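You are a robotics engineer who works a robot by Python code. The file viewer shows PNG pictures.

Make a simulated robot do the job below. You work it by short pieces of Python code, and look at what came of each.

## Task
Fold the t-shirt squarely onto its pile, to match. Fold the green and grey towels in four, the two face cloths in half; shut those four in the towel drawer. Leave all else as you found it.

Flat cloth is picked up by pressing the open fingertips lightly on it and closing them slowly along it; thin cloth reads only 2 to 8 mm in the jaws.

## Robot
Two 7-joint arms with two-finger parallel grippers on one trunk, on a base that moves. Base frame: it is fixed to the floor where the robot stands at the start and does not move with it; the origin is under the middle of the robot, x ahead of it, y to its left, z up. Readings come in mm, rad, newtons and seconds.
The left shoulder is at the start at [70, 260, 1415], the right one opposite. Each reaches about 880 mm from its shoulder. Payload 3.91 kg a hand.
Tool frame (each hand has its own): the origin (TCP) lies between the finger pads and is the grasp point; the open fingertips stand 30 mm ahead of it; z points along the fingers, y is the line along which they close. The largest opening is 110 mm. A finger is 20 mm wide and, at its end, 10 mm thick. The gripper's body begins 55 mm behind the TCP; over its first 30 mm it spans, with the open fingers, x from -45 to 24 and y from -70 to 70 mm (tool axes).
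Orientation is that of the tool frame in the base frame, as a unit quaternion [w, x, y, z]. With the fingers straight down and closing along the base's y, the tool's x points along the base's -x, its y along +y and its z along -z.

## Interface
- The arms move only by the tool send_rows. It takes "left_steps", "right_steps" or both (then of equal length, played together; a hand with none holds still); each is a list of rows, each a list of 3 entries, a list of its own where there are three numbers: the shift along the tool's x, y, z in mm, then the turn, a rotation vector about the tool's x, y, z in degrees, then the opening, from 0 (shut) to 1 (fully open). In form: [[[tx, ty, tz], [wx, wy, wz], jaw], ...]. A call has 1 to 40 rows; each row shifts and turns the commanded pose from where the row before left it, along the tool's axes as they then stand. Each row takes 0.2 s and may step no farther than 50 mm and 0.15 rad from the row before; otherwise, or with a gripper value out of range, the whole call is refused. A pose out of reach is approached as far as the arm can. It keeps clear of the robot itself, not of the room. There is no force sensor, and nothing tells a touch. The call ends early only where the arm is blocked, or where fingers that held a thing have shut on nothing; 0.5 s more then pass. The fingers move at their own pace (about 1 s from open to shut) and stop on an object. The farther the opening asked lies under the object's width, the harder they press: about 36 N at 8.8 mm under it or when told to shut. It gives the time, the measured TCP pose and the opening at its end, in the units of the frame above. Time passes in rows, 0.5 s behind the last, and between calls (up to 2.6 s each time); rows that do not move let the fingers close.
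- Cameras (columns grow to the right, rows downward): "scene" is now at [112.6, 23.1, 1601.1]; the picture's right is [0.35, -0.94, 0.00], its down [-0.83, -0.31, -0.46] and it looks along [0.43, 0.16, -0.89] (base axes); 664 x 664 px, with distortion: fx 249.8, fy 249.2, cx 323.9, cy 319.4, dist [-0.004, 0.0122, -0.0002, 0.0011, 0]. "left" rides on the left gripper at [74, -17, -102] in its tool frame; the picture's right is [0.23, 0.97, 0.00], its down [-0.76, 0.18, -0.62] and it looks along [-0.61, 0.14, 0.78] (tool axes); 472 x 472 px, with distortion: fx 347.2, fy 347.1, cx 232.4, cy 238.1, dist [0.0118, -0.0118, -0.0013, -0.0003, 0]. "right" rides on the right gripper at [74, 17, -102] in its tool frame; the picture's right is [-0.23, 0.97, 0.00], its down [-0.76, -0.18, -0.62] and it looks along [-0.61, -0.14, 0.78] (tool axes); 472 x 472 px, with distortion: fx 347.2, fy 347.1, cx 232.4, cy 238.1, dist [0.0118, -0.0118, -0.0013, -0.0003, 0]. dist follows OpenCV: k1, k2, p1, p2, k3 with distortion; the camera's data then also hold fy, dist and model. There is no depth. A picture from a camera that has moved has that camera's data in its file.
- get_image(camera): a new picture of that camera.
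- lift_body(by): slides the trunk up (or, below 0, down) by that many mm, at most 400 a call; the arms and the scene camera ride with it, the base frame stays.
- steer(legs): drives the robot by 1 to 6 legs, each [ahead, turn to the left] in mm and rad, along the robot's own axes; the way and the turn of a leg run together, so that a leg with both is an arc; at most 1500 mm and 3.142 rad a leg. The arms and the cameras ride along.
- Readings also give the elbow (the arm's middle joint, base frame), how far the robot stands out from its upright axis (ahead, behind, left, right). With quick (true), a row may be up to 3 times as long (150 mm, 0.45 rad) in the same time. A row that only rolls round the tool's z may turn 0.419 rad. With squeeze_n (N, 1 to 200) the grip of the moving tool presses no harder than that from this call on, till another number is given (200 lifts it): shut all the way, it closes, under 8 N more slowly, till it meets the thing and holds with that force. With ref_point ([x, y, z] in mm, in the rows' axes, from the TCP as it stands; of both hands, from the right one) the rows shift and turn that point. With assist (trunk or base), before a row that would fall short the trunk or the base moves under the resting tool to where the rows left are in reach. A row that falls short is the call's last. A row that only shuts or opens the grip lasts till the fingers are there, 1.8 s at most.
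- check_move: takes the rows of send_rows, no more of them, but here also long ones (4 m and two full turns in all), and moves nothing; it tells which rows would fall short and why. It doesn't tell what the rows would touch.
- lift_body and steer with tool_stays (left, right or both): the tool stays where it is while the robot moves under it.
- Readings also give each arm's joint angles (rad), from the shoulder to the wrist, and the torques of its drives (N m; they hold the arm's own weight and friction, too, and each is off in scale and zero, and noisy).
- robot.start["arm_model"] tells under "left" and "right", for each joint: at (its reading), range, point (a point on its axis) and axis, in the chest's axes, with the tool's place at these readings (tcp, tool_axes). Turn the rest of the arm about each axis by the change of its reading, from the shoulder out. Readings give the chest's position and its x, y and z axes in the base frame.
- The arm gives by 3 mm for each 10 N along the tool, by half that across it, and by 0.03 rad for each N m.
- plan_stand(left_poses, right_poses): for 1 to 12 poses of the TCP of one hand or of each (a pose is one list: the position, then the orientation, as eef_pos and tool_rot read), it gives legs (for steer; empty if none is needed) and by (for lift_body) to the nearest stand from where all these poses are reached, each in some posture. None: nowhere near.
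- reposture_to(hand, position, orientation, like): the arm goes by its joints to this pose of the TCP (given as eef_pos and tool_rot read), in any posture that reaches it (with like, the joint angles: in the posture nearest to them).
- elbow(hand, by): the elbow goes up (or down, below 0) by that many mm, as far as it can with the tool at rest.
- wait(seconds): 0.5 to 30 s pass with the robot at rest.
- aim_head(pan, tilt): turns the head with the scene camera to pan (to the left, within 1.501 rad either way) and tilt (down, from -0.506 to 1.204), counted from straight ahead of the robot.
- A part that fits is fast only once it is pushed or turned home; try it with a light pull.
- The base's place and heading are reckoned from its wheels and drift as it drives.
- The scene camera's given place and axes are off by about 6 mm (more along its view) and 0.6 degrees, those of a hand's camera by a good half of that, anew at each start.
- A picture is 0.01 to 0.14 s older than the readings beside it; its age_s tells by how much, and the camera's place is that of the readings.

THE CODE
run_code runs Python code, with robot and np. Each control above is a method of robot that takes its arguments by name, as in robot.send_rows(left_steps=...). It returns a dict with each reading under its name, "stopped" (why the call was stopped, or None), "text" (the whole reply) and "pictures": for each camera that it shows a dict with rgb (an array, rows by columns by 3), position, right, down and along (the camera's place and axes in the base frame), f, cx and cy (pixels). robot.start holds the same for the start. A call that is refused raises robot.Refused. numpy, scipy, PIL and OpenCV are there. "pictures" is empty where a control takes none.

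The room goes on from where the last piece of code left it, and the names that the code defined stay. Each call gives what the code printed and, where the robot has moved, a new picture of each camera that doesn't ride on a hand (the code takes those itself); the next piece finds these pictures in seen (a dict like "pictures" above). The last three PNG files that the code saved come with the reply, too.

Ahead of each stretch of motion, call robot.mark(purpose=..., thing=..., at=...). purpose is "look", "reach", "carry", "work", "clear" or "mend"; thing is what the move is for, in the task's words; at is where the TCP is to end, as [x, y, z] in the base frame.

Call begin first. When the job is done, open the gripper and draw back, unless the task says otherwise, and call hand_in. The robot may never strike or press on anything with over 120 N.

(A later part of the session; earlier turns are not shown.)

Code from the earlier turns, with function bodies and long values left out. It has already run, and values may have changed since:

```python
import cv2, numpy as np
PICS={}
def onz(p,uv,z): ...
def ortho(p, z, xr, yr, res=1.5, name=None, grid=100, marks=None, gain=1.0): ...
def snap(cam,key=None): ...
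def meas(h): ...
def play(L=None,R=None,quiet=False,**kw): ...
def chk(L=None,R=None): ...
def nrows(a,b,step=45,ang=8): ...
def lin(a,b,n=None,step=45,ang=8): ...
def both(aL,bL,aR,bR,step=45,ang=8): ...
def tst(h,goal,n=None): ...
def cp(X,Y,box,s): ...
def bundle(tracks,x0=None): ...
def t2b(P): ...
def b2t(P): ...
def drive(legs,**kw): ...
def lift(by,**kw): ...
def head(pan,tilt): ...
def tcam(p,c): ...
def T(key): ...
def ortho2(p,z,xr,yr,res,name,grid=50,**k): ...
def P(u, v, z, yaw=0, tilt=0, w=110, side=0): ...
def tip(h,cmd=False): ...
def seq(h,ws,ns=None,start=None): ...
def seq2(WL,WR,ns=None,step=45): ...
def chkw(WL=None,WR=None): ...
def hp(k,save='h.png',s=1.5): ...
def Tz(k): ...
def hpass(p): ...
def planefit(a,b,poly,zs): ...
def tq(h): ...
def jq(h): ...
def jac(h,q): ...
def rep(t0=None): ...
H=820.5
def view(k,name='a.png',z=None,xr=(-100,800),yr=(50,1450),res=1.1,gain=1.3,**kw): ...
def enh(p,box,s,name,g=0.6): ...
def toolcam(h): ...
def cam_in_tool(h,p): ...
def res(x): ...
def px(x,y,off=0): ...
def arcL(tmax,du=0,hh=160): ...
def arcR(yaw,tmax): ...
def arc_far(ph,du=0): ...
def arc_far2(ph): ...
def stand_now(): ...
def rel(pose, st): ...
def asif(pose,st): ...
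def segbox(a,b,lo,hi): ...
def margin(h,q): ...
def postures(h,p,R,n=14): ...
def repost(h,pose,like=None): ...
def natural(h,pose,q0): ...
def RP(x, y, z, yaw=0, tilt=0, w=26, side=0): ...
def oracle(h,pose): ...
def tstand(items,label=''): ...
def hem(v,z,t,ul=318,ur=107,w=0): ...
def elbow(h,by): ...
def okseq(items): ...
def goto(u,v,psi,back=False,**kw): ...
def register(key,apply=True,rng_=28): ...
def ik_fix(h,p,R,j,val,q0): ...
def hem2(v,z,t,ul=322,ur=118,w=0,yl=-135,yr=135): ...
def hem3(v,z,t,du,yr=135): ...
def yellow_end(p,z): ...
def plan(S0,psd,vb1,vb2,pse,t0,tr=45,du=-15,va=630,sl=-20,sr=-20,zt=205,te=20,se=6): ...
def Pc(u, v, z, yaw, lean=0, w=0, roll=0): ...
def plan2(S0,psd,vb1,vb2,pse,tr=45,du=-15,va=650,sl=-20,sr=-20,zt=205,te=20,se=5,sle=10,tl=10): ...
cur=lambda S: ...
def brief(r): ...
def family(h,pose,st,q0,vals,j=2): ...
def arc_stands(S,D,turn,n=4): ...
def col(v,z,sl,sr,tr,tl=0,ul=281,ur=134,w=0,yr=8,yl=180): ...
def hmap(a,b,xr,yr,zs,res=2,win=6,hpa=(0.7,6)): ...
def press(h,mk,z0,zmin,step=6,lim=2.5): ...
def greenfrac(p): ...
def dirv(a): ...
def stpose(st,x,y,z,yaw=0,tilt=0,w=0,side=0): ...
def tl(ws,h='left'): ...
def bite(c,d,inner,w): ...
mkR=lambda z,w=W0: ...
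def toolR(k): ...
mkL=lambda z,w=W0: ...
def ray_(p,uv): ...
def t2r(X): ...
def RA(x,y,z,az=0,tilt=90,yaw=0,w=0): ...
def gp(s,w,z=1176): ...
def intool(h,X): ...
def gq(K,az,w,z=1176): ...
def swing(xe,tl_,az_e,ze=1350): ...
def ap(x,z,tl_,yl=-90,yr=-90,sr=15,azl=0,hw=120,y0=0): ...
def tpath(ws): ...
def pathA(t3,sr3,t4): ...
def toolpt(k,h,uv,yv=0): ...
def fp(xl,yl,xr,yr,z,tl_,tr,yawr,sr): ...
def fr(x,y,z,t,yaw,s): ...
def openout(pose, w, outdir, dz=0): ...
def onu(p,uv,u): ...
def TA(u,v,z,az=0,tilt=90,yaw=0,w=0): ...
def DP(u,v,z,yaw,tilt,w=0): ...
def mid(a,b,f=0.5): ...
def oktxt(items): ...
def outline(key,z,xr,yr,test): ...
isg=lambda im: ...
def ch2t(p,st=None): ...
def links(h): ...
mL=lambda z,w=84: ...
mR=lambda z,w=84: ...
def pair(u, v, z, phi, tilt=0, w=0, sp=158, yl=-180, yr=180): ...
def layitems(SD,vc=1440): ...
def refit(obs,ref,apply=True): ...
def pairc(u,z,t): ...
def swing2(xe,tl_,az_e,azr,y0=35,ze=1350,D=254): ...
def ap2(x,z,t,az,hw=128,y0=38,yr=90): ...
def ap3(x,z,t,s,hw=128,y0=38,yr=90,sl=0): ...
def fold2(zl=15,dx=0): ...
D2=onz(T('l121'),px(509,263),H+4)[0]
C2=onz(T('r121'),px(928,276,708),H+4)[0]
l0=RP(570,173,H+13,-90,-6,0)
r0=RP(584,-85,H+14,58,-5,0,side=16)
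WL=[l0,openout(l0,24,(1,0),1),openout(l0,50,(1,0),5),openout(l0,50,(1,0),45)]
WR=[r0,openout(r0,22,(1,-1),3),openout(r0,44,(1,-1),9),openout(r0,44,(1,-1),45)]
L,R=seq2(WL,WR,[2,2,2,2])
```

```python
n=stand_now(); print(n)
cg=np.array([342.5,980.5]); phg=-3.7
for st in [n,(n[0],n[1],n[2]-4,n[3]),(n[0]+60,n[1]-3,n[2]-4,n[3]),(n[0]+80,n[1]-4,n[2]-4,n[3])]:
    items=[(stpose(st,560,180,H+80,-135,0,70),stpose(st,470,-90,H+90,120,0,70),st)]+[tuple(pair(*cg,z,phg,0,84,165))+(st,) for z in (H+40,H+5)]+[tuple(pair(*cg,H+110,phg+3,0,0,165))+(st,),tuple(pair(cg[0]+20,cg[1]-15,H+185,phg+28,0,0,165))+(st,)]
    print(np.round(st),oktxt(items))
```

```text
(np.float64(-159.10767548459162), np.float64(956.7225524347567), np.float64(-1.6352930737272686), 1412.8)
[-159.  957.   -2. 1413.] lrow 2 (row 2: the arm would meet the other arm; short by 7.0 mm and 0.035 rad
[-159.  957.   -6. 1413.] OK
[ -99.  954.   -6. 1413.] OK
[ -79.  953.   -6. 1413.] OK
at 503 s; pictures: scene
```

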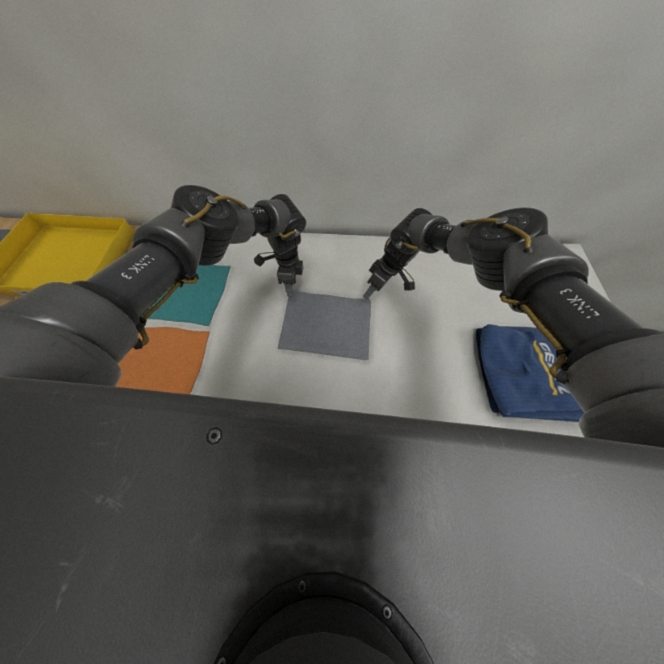

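```python
g40=pair(*cg,H+40,phg,0,84,165); g5=pair(*cg,H+5,phg,0,84,165); g18=pair(*cg,H+19,phg,0,84,165)
WL=[RP(590,170,H+70,-125,0,0+70),RP(590,110,H+55,-165,0,80),g40[0],g18[0],g5[0]]
WR=[RP(480,-60,H+80,110,0,70),RP(420,10,H+60,160,0,80),g40[1],g18[1],g5[1]]
L,R=seq2(WL,WR,[None,None,None,1,2])
if 'short' not in chk(L,R)['text']:
    robot.mark(purpose='reach',thing='grey towel',at=[float(x) for x in g5[0][0]])
    play(L,R,quiet=True); rep(); hp('123'); print(meas('left')[1][2],meas('right')[1][2])
```

```text
every row is in reach
left cmd [424.8 975.2 825.5] err [-0.6  0.4  2.1] w 83.9 tq [22.16 -4.16  1.21  4.88  0.28 -0.11  0.04]
right cmd [260.2 985.8 825.5] err [-0.2  0.6  1.3] w 82.4 tq [22.39 -3.31  5.67  1.58  0.04 -0.05 -0.08]
[-0.001 -0.004 -1.   ] [ 0.     0.002 -1.   ]
at 509 s; pictures: scene, h.png
```

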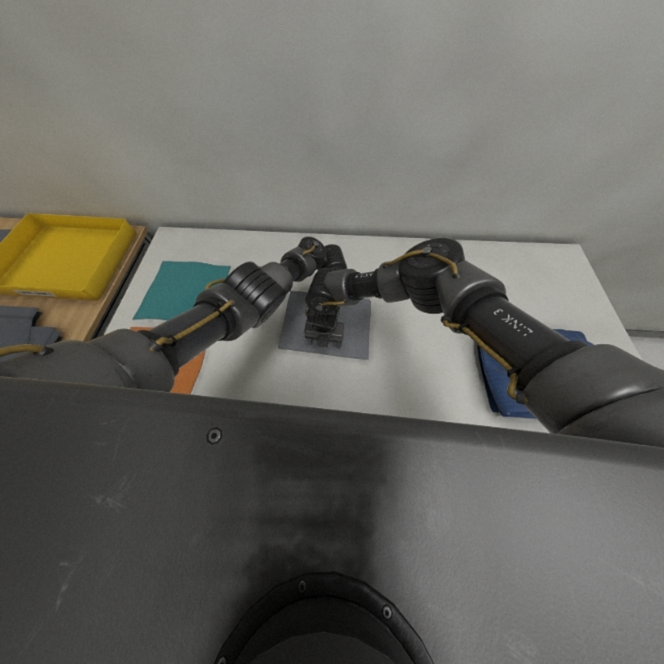

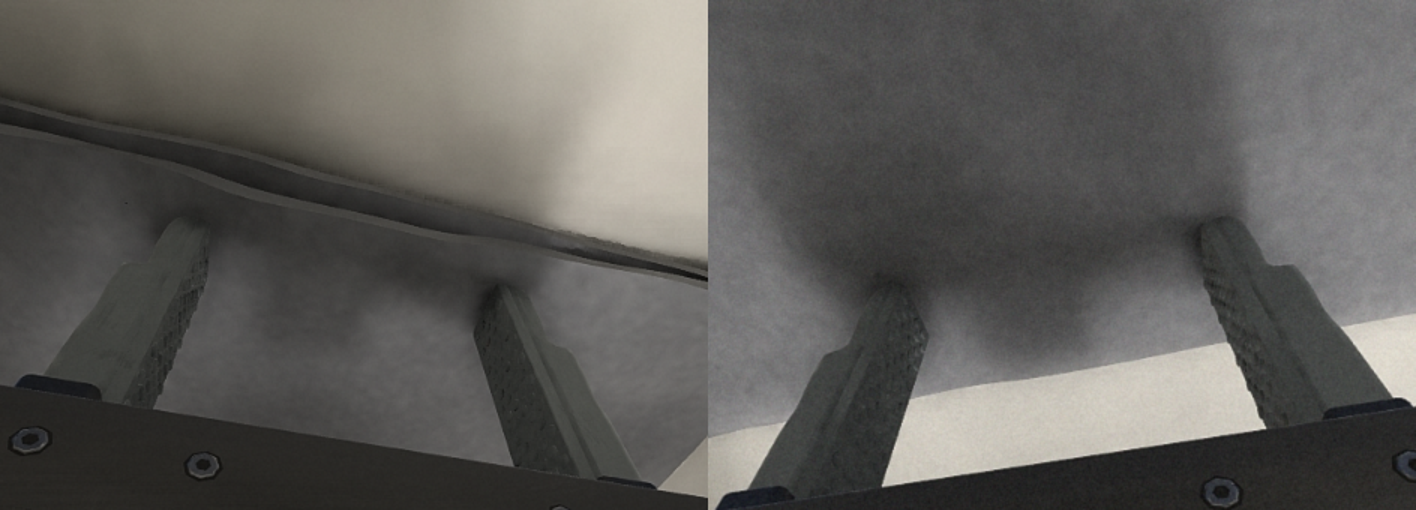

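```python
import inspect
rep()
print(jq('left') if callable(jq) else jq)
print(jq('right'))
```

```text
left cmd [424.8 975.2 825.5] err [-0.6  0.4  2.1] w 83.9 tq [22.16 -4.16  1.21  4.88  0.28 -0.11  0.04]
right cmd [260.2 985.8 825.5] err [-0.2  0.6  1.3] w 82.4 tq [22.39 -3.31  5.67  1.58  0.04 -0.05 -0.08]
[ 0.855 -0.185 -0.607  0.379 -0.768 -1.077 -1.93 ]
[ 1.154 -0.216 -2.115  1.143 -1.005 -0.195 -0.119]
at 509 s; pictures: none, as the robot has not moved
```

```python
print(stand_now(), cg, phg)
print(links('left')); print(links('right'))
PICS['l124']=snap('left'); PICS['r124']=snap('right'); PICS['s124']=snap('scene')
from PIL import Image
Image.fromarray(np.hstack([PICS['l124']['rgb'][::-1,::-1],PICS['r124']['rgb'][::-1,::-1]])).save('a.png')
Image.fromarray(PICS['s124']['rgb']).save('b.png')
W=[pair(*cg,H+4.4,phg,0,0,165),pair(*cg,H+40,phg,0,0,165),pair(*cg,H+110,phg+3,0,0,165),pair(cg[0]+20,cg[1]-15,H+185,phg+28,0,0,165)]
L,R=seq2([w[0] for w in W],[w[1] for w in W]); chk(L,R);
```

```text
(np.float64(-159.10767548459162), np.float64(956.7225524347567), np.float64(-1.6352930737272686), 1413.5) [342.5 980.5] -3.7
[[ -83.98  1142.354 1413.6  ]
 [ -81.912 1214.625 1413.602]
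 [   1.749 1191.354 1340.419]
 [ 210.513 1119.304 1190.971]
 [ 402.935 1039.993 1083.845]
 [ 422.744  974.82  1046.74 ]
 [ 422.668  975.07   991.74 ]
 [ 422.436  975.628  856.741]]
[[ -94.698  766.907 1413.6  ]
 [ -96.771  694.537 1413.596]
 [   5.338  716.061 1368.783]
 [ 232.484  792.315 1251.778]
 [ 274.422  983.533 1123.41 ]
 [ 259.563  986.175 1047.359]
 [ 259.541  986.103  992.359]
 [ 259.455  985.827  857.359]]
every row is in reach
at 509 s; pictures: scene, a.png, b.png
```

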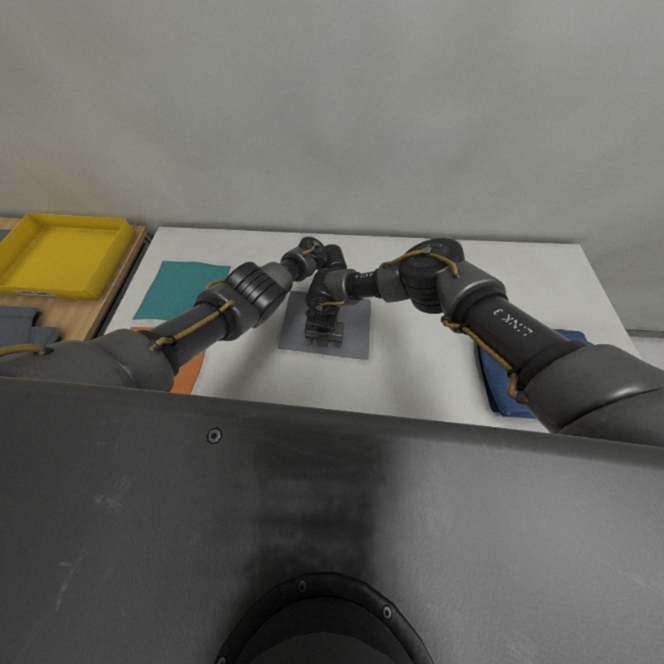

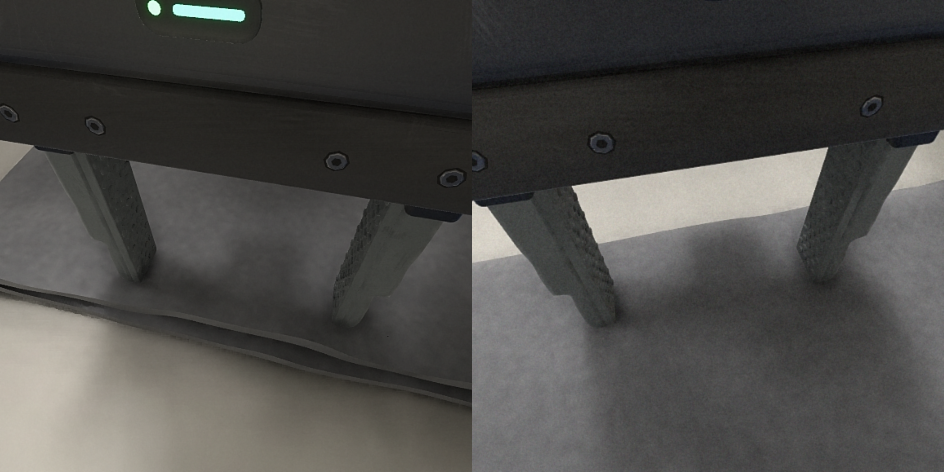

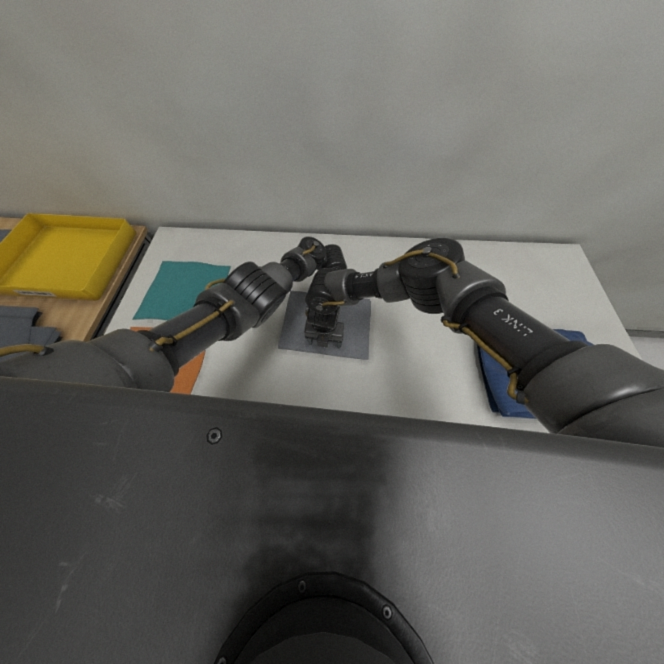

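```python
robot.mark(purpose='work',thing='grey towel: pinch the middle line',at=list(pair(*cg,H+4.4,phg,0,0,165)[0][0]))
W=[pair(*cg,H+4.4,phg,0,78,165),pair(*cg,H+4.4,phg,0,8,165),pair(*cg,H+4.4,phg,0,0,165)]
L,R=seq2([w[0] for w in W],[w[1] for w in W],ns=[1,11,2]); play(L,R); rep()
PICS['l125']=snap('left'); PICS['r125']=snap('right'); PICS['s125']=snap('scene')
Image.fromarray(np.hstack([PICS['l125']['rgb'][::-1,::-1],PICS['r125']['rgb'][::-1,::-1]])).save('a.png')
```

```text
t=514.9 stopped=None
 left: pos [906.2, -296.5, 857.4] err [-0.7, 0.1, 2.5] w 11.9 elbow [741.0, -101.0, 1191.0] q [0.857, -0.185, -0.611, 0.379, -0.77, -1.073, -1.923]
 right: pos [750.5, -240.9, 856.9] err [-0.6, 1.5, 2.0] w 12.2 elbow [674.0, -423.0, 1251.0] q [1.154, -0.211, -2.114, 1.155, -0.998, -0.204, -0.117]
 base [339.3, -158.4, -0.299] chest z 1413.4 out [680.0, 280.0, 330.0, 330.0]
 ** left joints allow a turn about the tool's z of : [1.047, -1.396]
 ** right joints allow a turn about the tool's z of : [4.014, -3.142]
left cmd [424.8 975.2 824.9] err [-0.8  0.   2.5] w 11.9 tq [21.39 -4.66  1.19  4.67 -0.01 -0.06  0.01]
right cmd [260.2 985.8 824.9] err [-0.9  1.4  2. ] w 12.2 tq [21.66 -2.76  5.29  1.55 -0.39  0.1   0.01]
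at 515 s; pictures: scene, a.png
```

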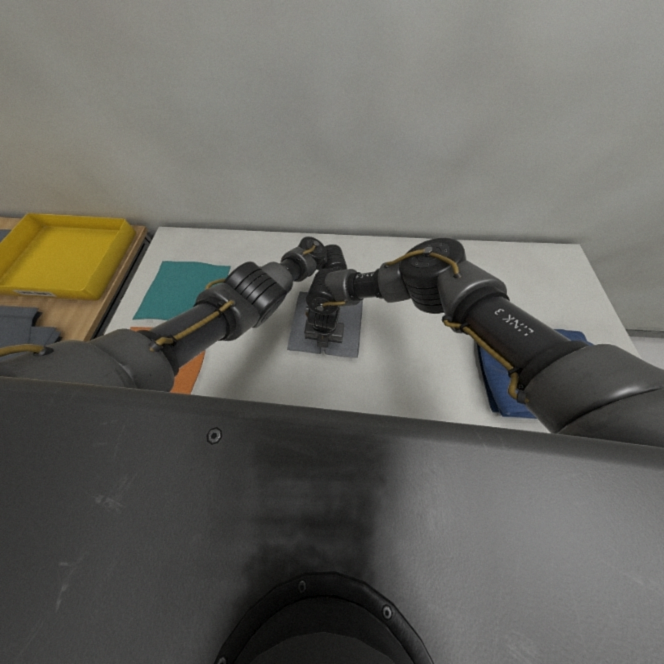

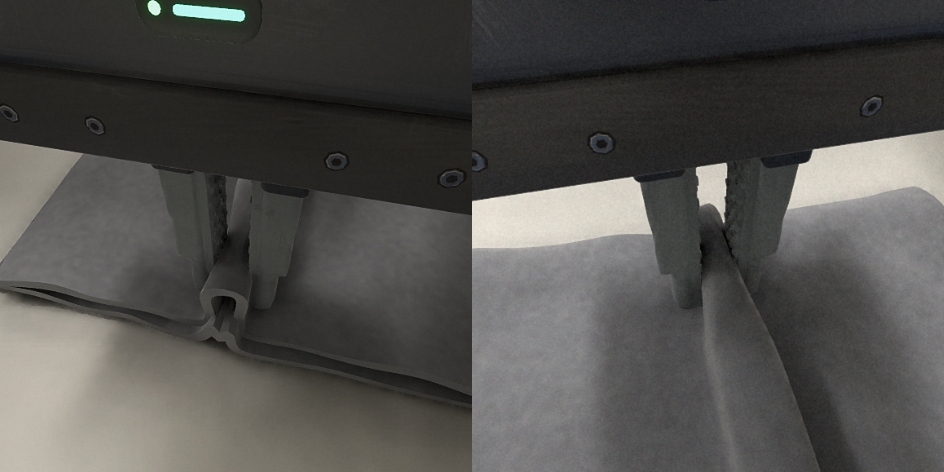

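```python
im=PICS['l125']['rgb'][::-1,::-1]
c=im[170:380,130:340].astype(float); c=np.clip((c/255)**0.7*255*1.4,0,255).astype(np.uint8)
Image.fromarray(c).resize((945,945),Image.BICUBIC).save('a.png')
```

```text
at 515 s; pictures: a.png
```

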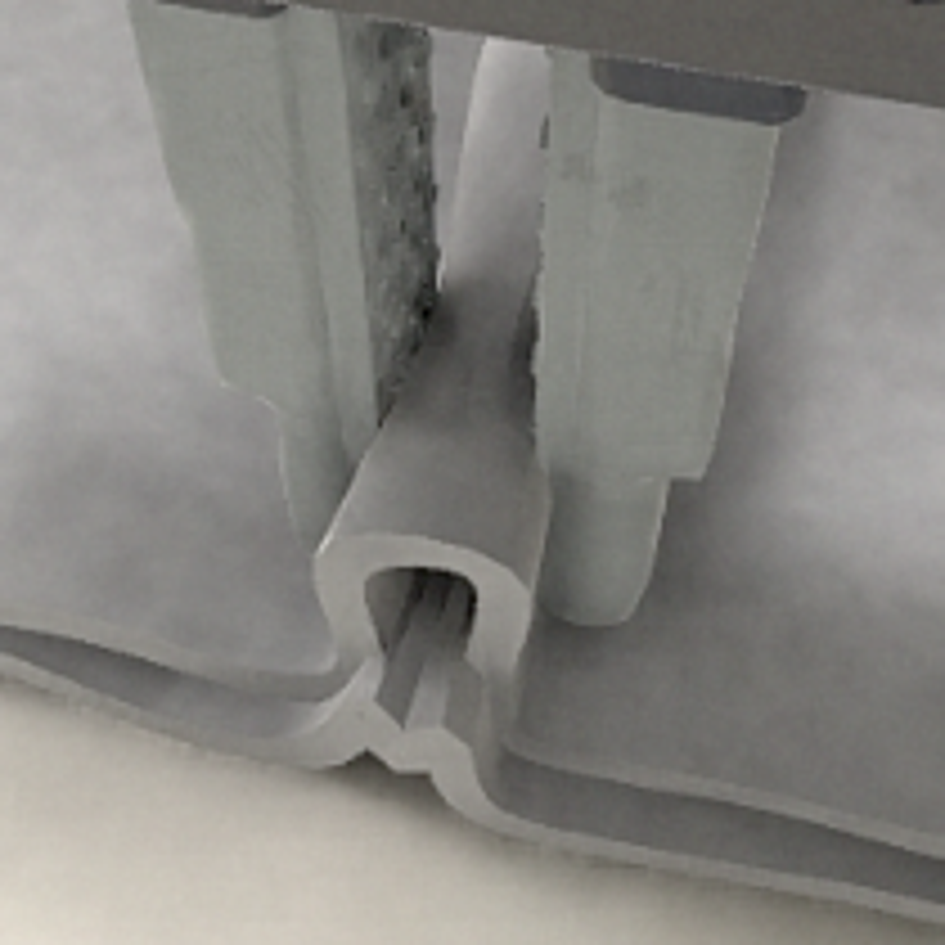

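```python
robot.mark(purpose='carry',thing='grey towel',at=list(pair(cg[0]+20,cg[1]-15,H+185,phg+28,0,0,165)[0][0]))
W=[pair(*cg,H+40,phg,0,0,165),pair(*cg,H+75,phg+1,0,0,165)]
L,R=seq2([w[0] for w in W],[w[1] for w in W],ns=[3,2]); play(L,R); rep()
PICS['l126']=snap('left'); PICS['r126']=snap('right'); PICS['s126']=snap('scene')
Image.fromarray(np.hstack([PICS['l126']['rgb'][::-1,::-1],PICS['r126']['rgb'][::-1,::-1]])).save('a.png')
```

```text
t=516.8 stopped=None
 left: pos [906.8, -295.0, 925.7] err [-0.6, 0.3, 0.2] w 11.5 elbow [750.0, -85.0, 1190.0] q [0.857, -0.148, -0.466, 0.628, -1.19, -1.297, -1.569]
 right: pos [750.5, -243.8, 925.2] err [-0.2, -0.1, -0.3] w 10.8 elbow [691.0, -446.0, 1294.0] q [1.278, -0.161, -2.012, 1.374, -1.127, -0.206, 0.005]
 base [339.3, -158.4, -0.299] chest z 1413.3 out [680.0, 280.0, 320.0, 320.0]
 ** left joints allow a turn about the tool's z of : [2.618, -2.094]
 ** right joints allow a turn about the tool's z of : [3.142, -3.316]
left cmd [424.9 976.6 895.5] err [-0.7  0.2  0.2] w 11.5 tq [24.67 -5.1   1.83  6.18  0.23 -0.21 -0.01]
right cmd [260.1 984.4 895.5] err [-0.2  0.  -0.3] w 10.8 tq [25.22 -2.74  7.78  1.85 -0.19 -0.04 -0.04]
at 517 s; pictures: scene, a.png
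```

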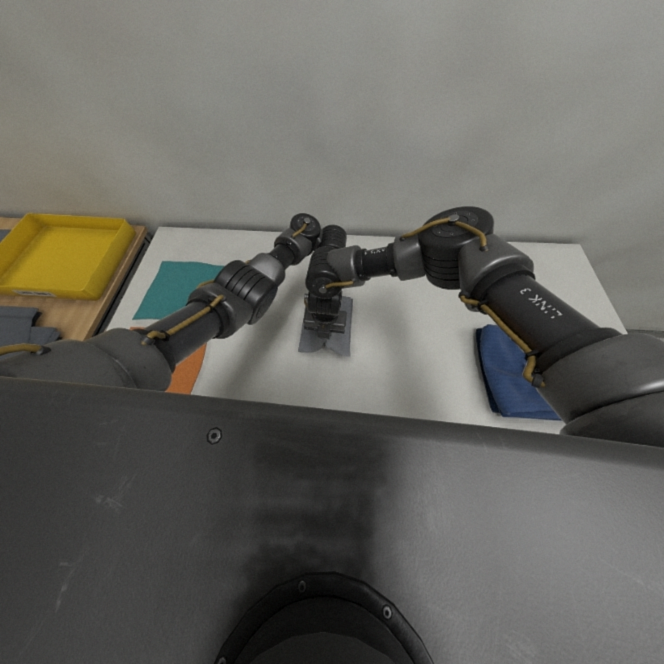

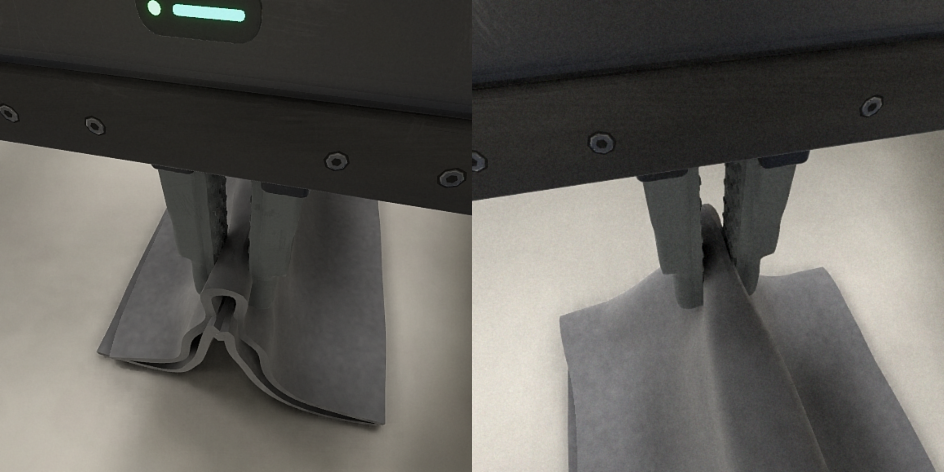

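```python
W=[pair(*cg,H+115,phg+4,0,0,165),pair(cg[0]+20,cg[1]-15,H+185,phg+28,0,0,165)]
L,R=seq2([w[0] for w in W],[w[1] for w in W],ns=[2,6]); r=chk(L,R)
if 'short' not in r['text']:
    play(L,R); rep()
PICS['l127']=snap('left'); PICS['r127']=snap('right'); PICS['s127']=snap('scene')
Image.fromarray(np.hstack([PICS['l127']['rgb'][::-1,::-1],PICS['r127']['rgb'][::-1,::-1]])).save('a.png')
def lay2(SD,vc=1434):
    return [tuple(pair(u,vc,z,90,t,0,165))+(SD,) for u,z,t in ((-120,815,18),(-10,770,45),(-60,735,36),(-95,690,32),(-110,655,28))]
for SD in [(-410,1025,59,1225),(-410,1025,59,1260),(-420,990,57,1240),(-400,1000,57,1240),(-400,1050,60,1240)]:
    print(SD,oktxt(lay2(SD)))
```

```text
every row is in reach
t=521.3 stopped=None
 left: pos [925.0, -277.0, 1036.1] err [-0.8, -0.3, 0.6] w 11.5 elbow [835.0, -74.0, 1385.0] q [1.531, -0.014, -1.993, 1.063, -1.178, 0.166, 0.002]
 right: pos [762.8, -301.8, 1035.0] err [0.0, 0.1, -0.5] w 10.4 elbow [701.0, -509.0, 1388.0] q [1.534, -0.005, -1.944, 1.669, -1.206, -0.066, -0.358]
 base [339.3, -158.4, -0.299] chest z 1413.1 out [680.0, 280.0, 330.0, 320.0]
 ** left joints allow a turn about the tool's z of : [3.316, -3.142]
 ** right joints allow a turn about the tool's z of : [3.316, -2.793]
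left cmd [ 437.7  999.4 1005.5] err [-0.8 -0.6  0.6] w 11.5 tq [27.66  0.52  5.2  -2.98  0.15 -0.35  0.09]
right cmd [ 287.3  931.6 1005.5] err [-0.1  0.  -0.5] w 10.4 tq [26.9  -0.92  8.54  0.89 -0.27  0.11 -0.15]
(-410, 1025, 59, 1225) OK
(-410, 1025, 59, 1260) OK
(-420, 990, 57, 1240) OK
(-400, 1000, 57, 1240) OK
(-400, 1050, 60, 1240) OK
at 522 s; pictures: scene, a.png
```

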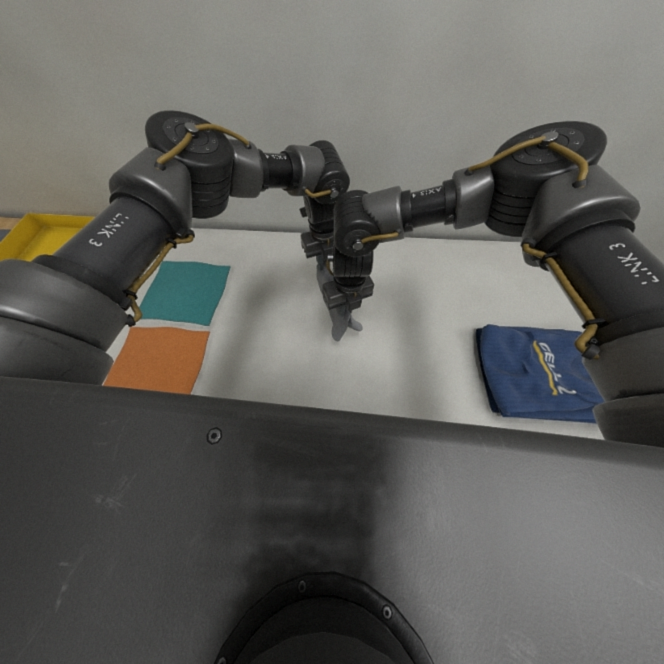

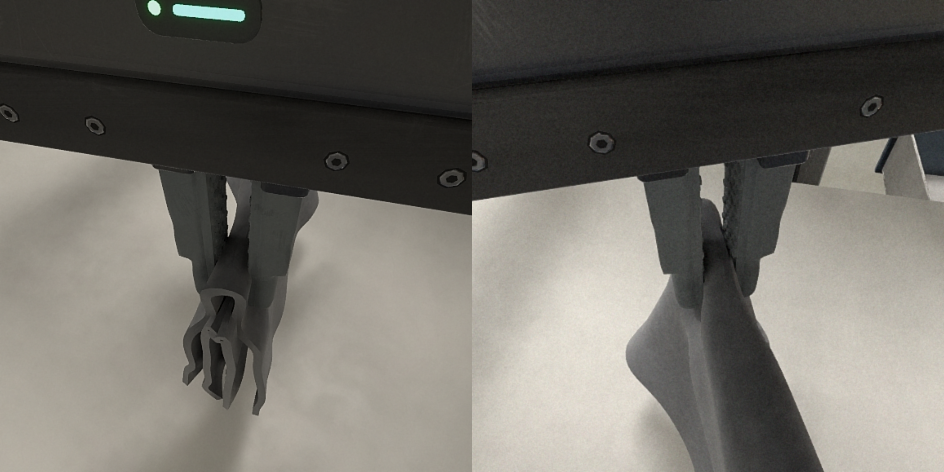

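```python
robot.mark(purpose='carry',thing='grey towel to the towel drawer',at=list(t2b([-150,1440,1005])))
drive([[-330,0.0],[100,np.radians(61)]])
print(stand_now()); rep()
PICS['s128']=snap('scene')
ortho(T('s128'),625,(-450,400),(1100,1800),res=1.1,name='a.png',grid=100,gain=1.3)
```

```text
t=527.3 stopped=None
 left: pos [515.8, 404.1, 1035.9] err [0.0, 0.0, 0.0] w 10.1 elbow [295.0, 431.0, 1385.0] q [1.529, -0.014, -1.993, 1.061, -1.18, 0.168, 0.0]
 right: pos [455.1, 252.2, 1035.4] err [0.0, 0.0, 0.0] w 10.1 elbow [602.0, 94.0, 1388.0] q [1.534, -0.005, -1.944, 1.67, -1.204, -0.07, -0.356]
 base [120.1, -38.7, 0.738] chest z 1413.2 out [680.0, 280.0, 320.0, 330.0]
 base in table frame [-402. 1014.] 57.8
(np.float64(-402.3200844107933), np.float64(1013.5068296980455), np.float64(57.7804302813391), 1413.2)
left cmd [-139.3 1545.9 1005.9] err [0. 0. 0.] w 10.1 tq [28.49  0.45  5.34 -2.84  0.   -0.59  0.22]
right cmd [-157.3 1383.3 1005.4] err [0. 0. 0.] w 10.1 tq [27.39 -0.52  8.64  1.63 -0.23  0.19 -0.24]
at 527 s; pictures: scene, a.png
```

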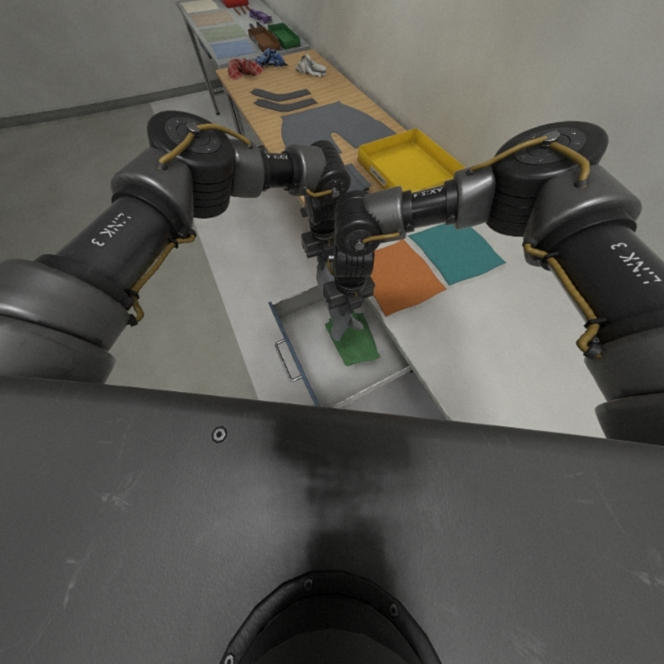

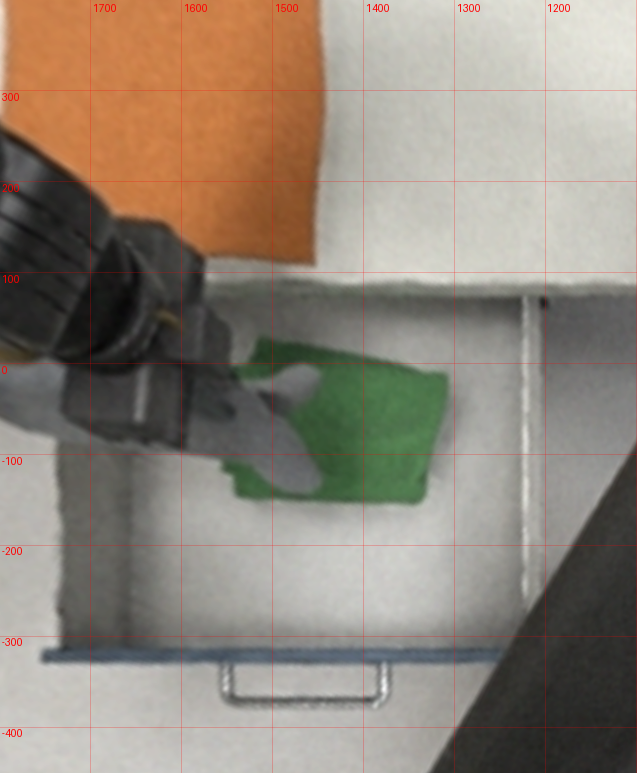

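```python
ortho(T('s128'),700.5,(-420,-280),(1300,1580),res=3,name='a.png',grid=20,gain=1.3)
ortho(T('s128'),746,(-380,-260),(1580,1720),res=4,name='b.png',grid=20,gain=1.3)
ortho(T('s128'),H+3,(-20,620),(1340,1720),res=1.5,name='c.png',grid=50,gain=1.3)
```

```text
at 527 s; pictures: a.png, b.png, c.png
```

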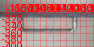

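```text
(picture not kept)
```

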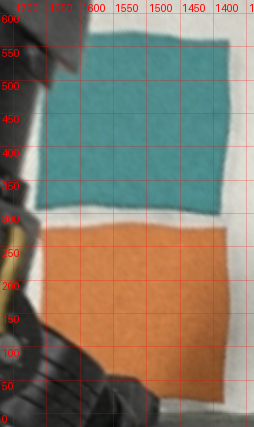

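```python
ortho(T('s128'),700.5,(-420,-280),(1300,1580),res=0.33,name='a.png',grid=20,gain=1.3)
ortho(T('s128'),746,(-380,-260),(1580,1720),res=0.3,name='b.png',grid=20,gain=1.3)
ortho(T('s128'),H+3,(-20,620),(1340,1720),res=0.7,name='c.png',grid=50,gain=1.3);
```

```text
at 527 s; pictures: a.png, b.png, c.png
```

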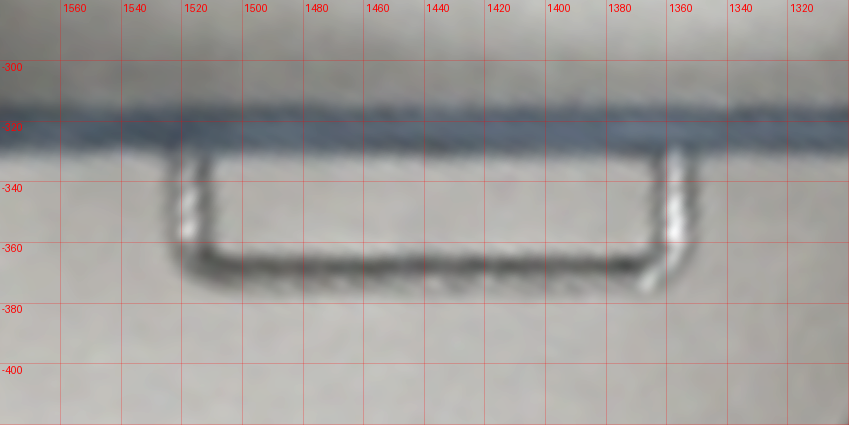

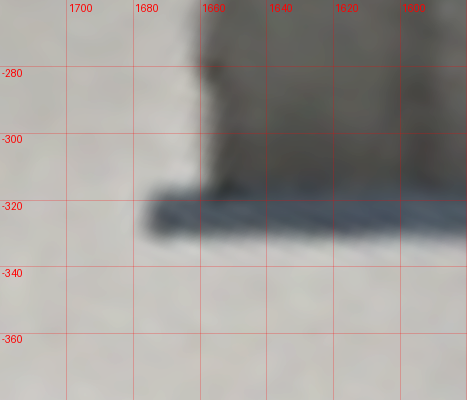

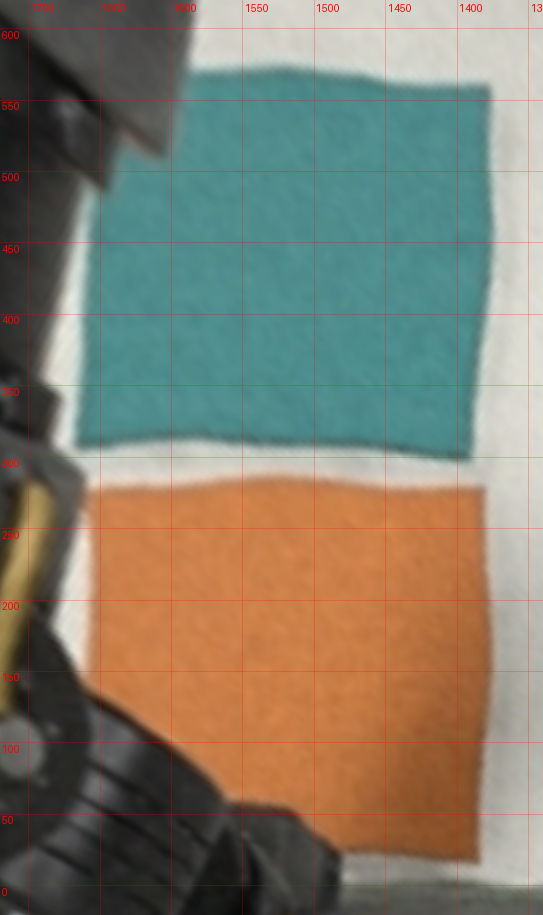

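```python
obs=np.array([(-369,1517.5),(-369,1357),(-324,1676),(16,1384),(278,1381)],float)
ref=np.array([(-363,1516),(-362,1358.5),(-320,1671.5),(23,1388),(285,1387)],float)
refit(obs,ref); print(stand_now()); rep()
PICS['l128']=snap('left'); PICS['r128']=snap('right')
Image.fromarray(np.hstack([PICS['l128']['rgb'][::-1,::-1],PICS['r128']['rgb'][::-1,::-1]])).save('a.png')
im=PICS['s128']['rgb'][250:420,260:430]
Image.fromarray(np.clip(im*1.3,0,255).astype(np.uint8)).resize((850,850),Image.BICUBIC).save('b.png')
ortho(T('s128'),625,(-330,100),(1200,1700),res=0.6,name='c.png',grid=50,gain=1.3);
```

```text
fit [6.2  1.1  0.66] 3.6
(np.float64(-390.89555040563283), np.float64(1011.755952517251), np.float64(58.44412884076948), 1413.2)
left cmd [-134.1 1547.1 1005.9] err [0. 0. 0.] w 10.1 tq [28.49  0.45  5.34 -2.84  0.   -0.59  0.22]
right cmd [-150.1 1384.4 1005.4] err [0. 0. 0.] w 10.1 tq [27.39 -0.52  8.64  1.63 -0.23  0.19 -0.24]
at 529 s; pictures: a.png, b.png, c.png
```

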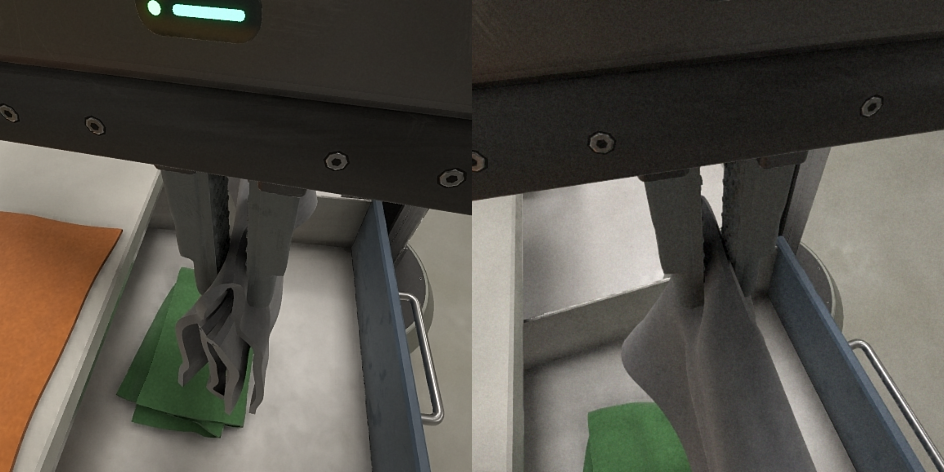

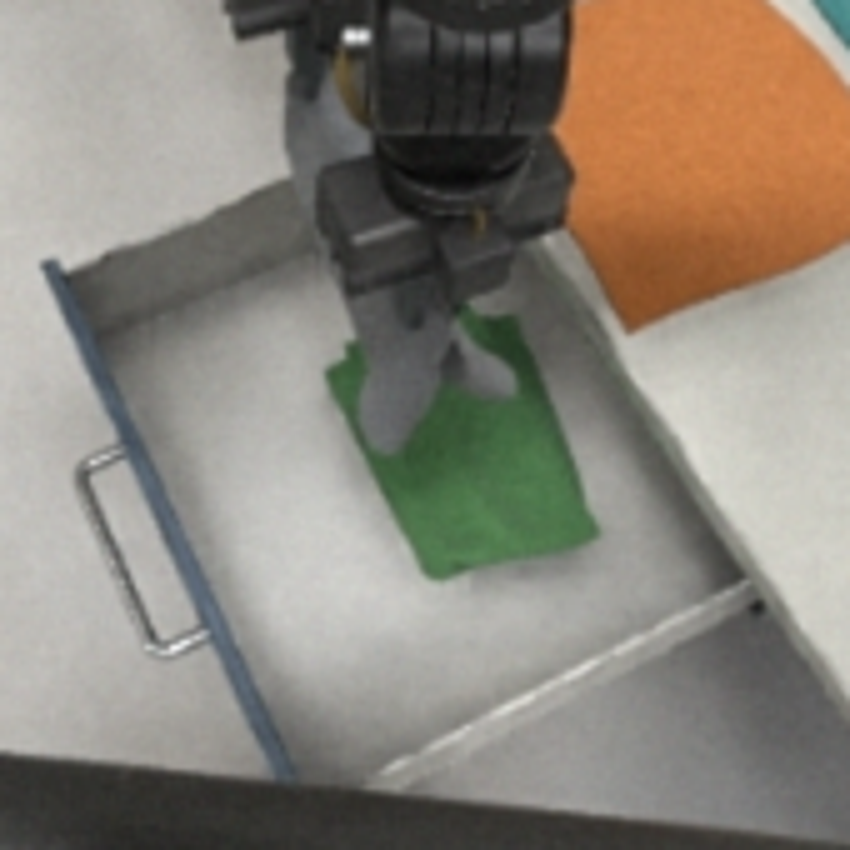

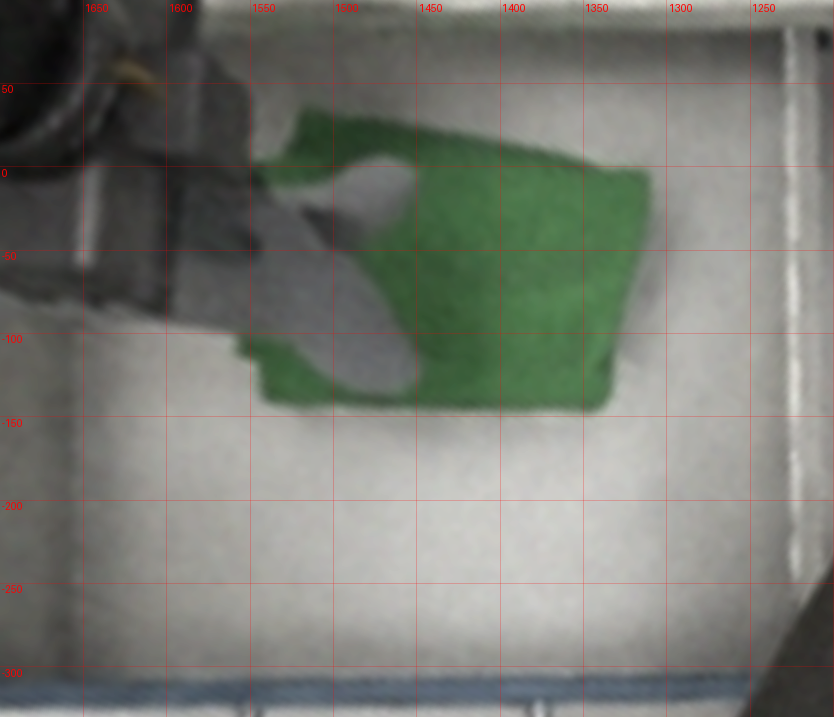

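```python
robot.mark(purpose='carry',thing='grey towel onto the green towel in the drawer',at=list(pair(-8,1438,765,90,48,0,165)[0][0]))
lift(-187); print(stand_now())
W=[pair(-110,1445,810,88,18,0,165),pair(-45,1438,785,90,40,0,165),pair(-8,1438,765,90,48,0,165)]
L,R=seq2([w[0] for w in W],[w[1] for w in W]); r=chk(L,R); print(len(L))
W2=W+[pair(u,1438,z,90,t,0,165) for u,z,t in ((-45,740,44),(-75,712,38),(-95,680,34),(-110,655,32))]
L2,R2=seq2([w[0] for w in W2],[w[1] for w in W2]); r2=chk(L2,R2); print(len(L2))
```

```text
t=531.6 stopped=None
 left: pos [515.0, 403.9, 849.5] err [0.0, 0.0, 0.0] w 10.1 elbow [295.0, 431.0, 1199.0] q [1.531, -0.014, -1.995, 1.065, -1.178, 0.166, 0.005]
 right: pos [454.7, 252.7, 848.7] err [0.0, 0.0, 0.0] w 10.1 elbow [602.0, 93.0, 1201.0] q [1.532, -0.005, -1.943, 1.667, -1.208, -0.072, -0.36]
 base [120.0, -38.8, 0.738] chest z 1227.1 out [680.0, 280.0, 320.0, 320.0]
(np.float64(-390.96376750362964), np.float64(1011.632071818428), np.float64(58.44412884076948), 1227.1)
every row is in reach
8
every row is in reach
12
at 532 s; pictures: scene
```

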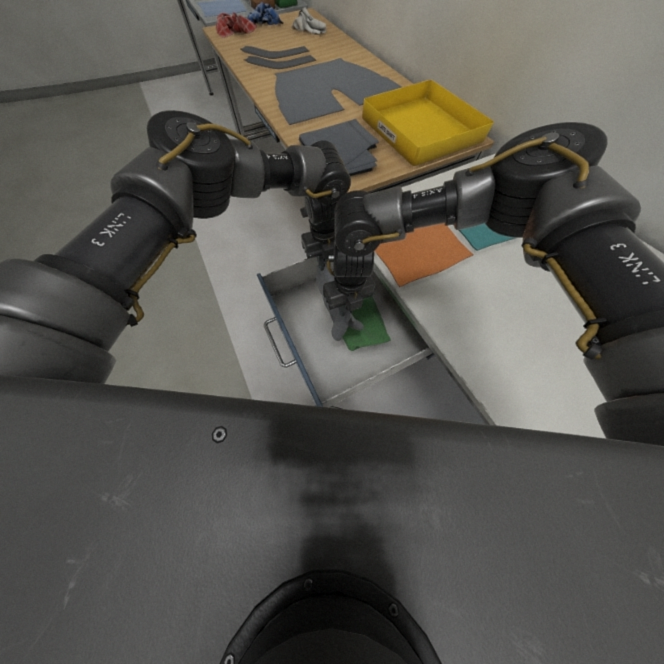

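```python
W=[pair(-110,1445,810,88,18,0,165),pair(-48,1438,785,90,40,0,165),pair(-12,1438,762,90,48,0,165)]
L,R=seq2([w[0] for w in W],[w[1] for w in W]); play(L,R); rep()
def look3(k,box=(250,420,280,450)):
    PICS[f'l{k}']=snap('left'); PICS[f'r{k}']=snap('right'); PICS[f's{k}']=snap('scene')
    Image.fromarray(np.clip(np.hstack([PICS[f'l{k}']['rgb'][::-1,::-1],PICS[f'r{k}']['rgb'][::-1,::-1]])*1.3,0,255).astype(np.uint8)).resize((1416,708),Image.BICUBIC).save('a.png')
    im=PICS[f's{k}']['rgb'][box[0]:box[1],box[2]:box[3]]
    Image.fromarray(np.clip(im*1.4,0,255).astype(np.uint8)).resize((im.shape[1]*5,im.shape[0]*5),Image.BICUBIC).save('b.png')
look3(129)
```

```text
t=534.7 stopped=None
 left: pos [603.9, 350.5, 781.5] err [-0.3, -0.2, -0.6] w 9.7 elbow [214.0, 467.0, 1067.0] q [1.157, 0.204, -1.824, 1.208, -0.267, -0.157, -0.208]
 right: pos [558.3, 192.9, 782.6] err [0.0, 0.7, 0.5] w 9.7 elbow [480.0, 162.0, 1149.0] q [1.421, -0.401, -2.545, 1.405, -1.463, -0.195, -0.168]
 base [120.0, -38.8, 0.738] chest z 1225.7 out [660.0, 280.0, 390.0, 340.0]
 ** left joints allow a turn about the tool's z of : [3.316, -4.538]
 ** right joints allow a turn about the tool's z of : [3.142, -2.793]
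left cmd [ -12.  1520.5  762. ] err [-0.4 -0.3 -0.7] w 9.7 tq [25.97  0.54  7.53  0.29  1.98 -0.47 -0.05]
right cmd [ -12.  1355.5  762. ] err [-0.3  1.   0.4] w 9.7 tq [23.89 -0.61  3.16  0.44 -1.81  0.11 -0.02]
at 535 s; pictures: scene, a.png, b.png
```

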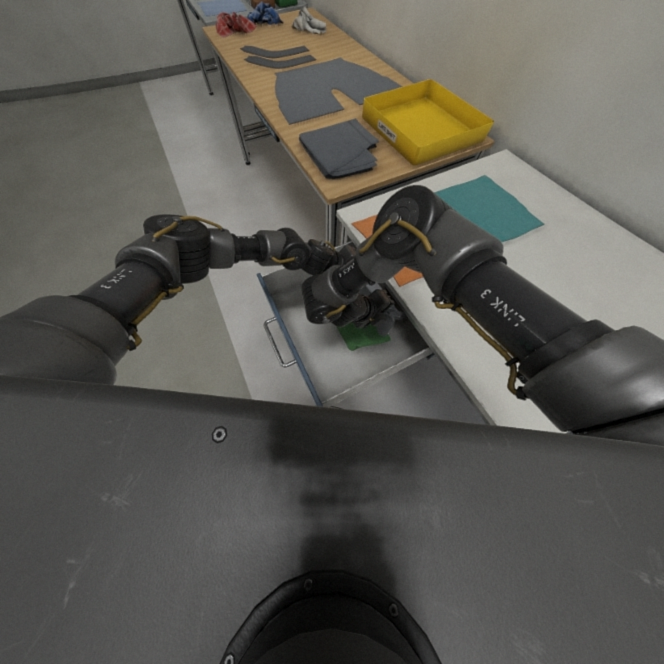

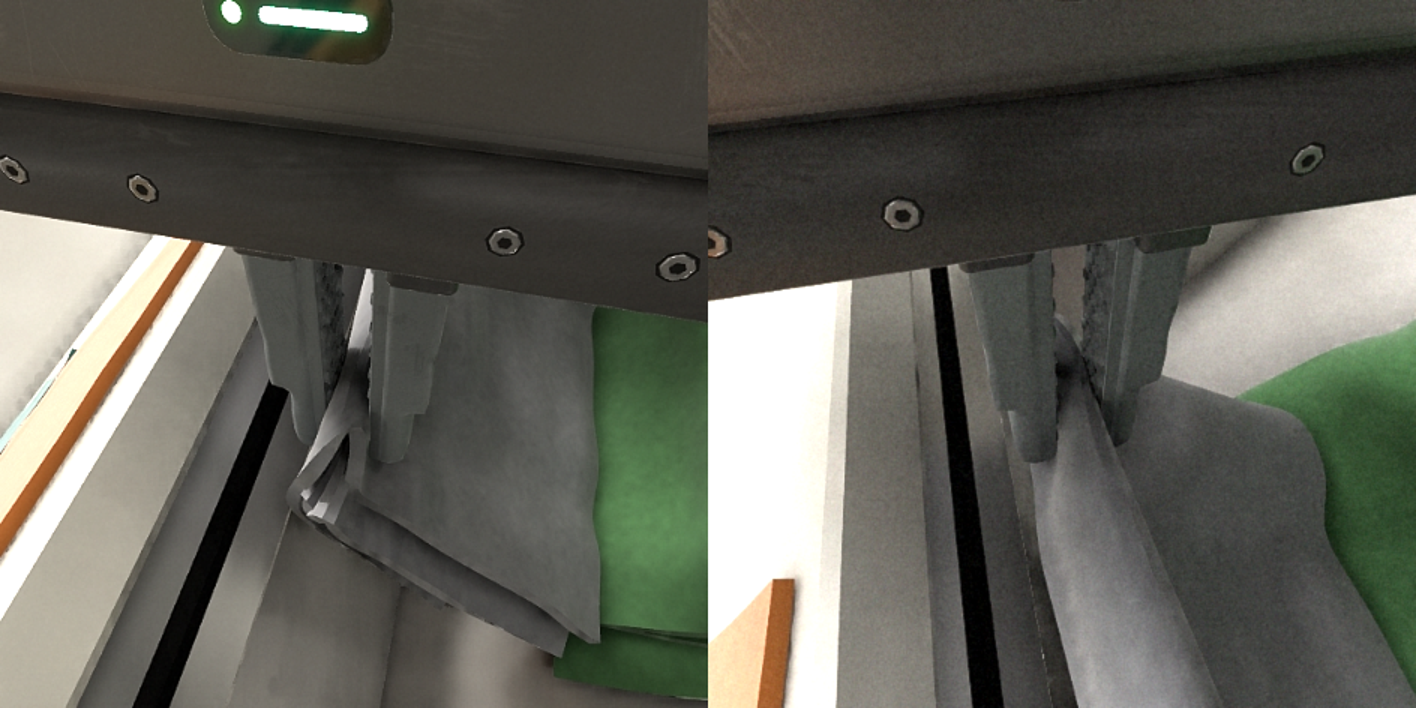

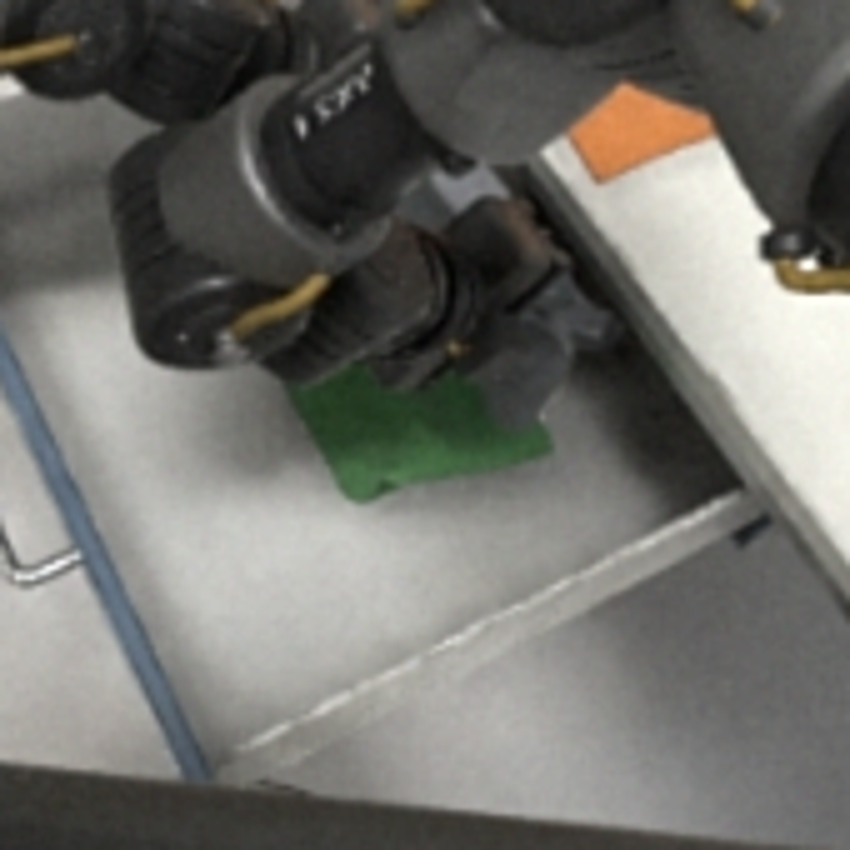

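```python
def raw(x,y,off=0):
    a=px(x,y,off); return (471-a[0],471-a[1])
for z in (670,660,650,640,630):
    print(z,'L corner',onz(T('l129'),[raw(600,641)],z).round(0),'L2',onz(T('l129'),[raw(563,655)],z).round(0),'R corner',onz(T('r129'),[raw(1305,418,708)],z).round(0),'R mid',onz(T('r129'),[raw(1327,500,708)],z).round(0),'S',onz(T('s129'),[(280+505/5,250+425/5),(280+545/5,250+405/5)],z).round(0).tolist())
```

```text
670 L corner [[ -36. 1551.  670.]] L2 [[ -24. 1556.  670.]] R corner [[ -50. 1353.  670.]] R mid [[ -42. 1381.  670.]] S [[-41.0, 1324.0, 670.0], [-10.0, 1325.0, 670.0]]
660 L corner [[ -31. 1549.  660.]] L2 [[ -18. 1553.  660.]] R corner [[ -47. 1349.  660.]] R mid [[ -39. 1379.  660.]] S [[-37.0, 1327.0, 660.0], [-6.0, 1328.0, 660.0]]
650 L corner [[ -26. 1546.  650.]] L2 [[ -12. 1551.  650.]] R corner [[ -45. 1345.  650.]] R mid [[ -37. 1376.  650.]] S [[-33.0, 1330.0, 650.0], [-1.0, 1331.0, 650.0]]
640 L corner [[ -20. 1543.  640.]] L2 [[  -6. 1548.  640.]] R corner [[ -42. 1341.  640.]] R mid [[ -34. 1374.  640.]] S [[-29.0, 1333.0, 640.0], [3.0, 1334.0, 640.0]]
630 L corner [[ -15. 1541.  630.]] L2 [[   0. 1546.  630.]] R corner [[ -40. 1337.  630.]] R mid [[ -31. 1371.  630.]] S [[-25.0, 1336.0, 630.0], [8.0, 1336.0, 630.0]]
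at 535 s; pictures: none, as the robot has not moved
```

```python
W=[pair(-1,1438,748,90,48,0,165),pair(-3,1438,738,90,48,0,165),pair(-30,1438,735,90,46,0,165),pair(-58,1438,728,90,43,0,165)]
L,R=seq2([w[0] for w in W],[w[1] for w in W],ns=[2,1,1,1]); r=chk(L,R)
if 'short' not in r['text']:
    play(L,R); rep()
look3(130)
```

```text
right hand would fall short: row 5 (row 5: joint 2, 5 at its end (1 is at the shoulder); short by 11.0 mm and 0.017 rad; the last pose is in reach with the trunk moved by 50.0 mm; with assist the robot looks for a place from which the rows are in reach)
at 537 s; pictures: scene, a.png, b.png
```

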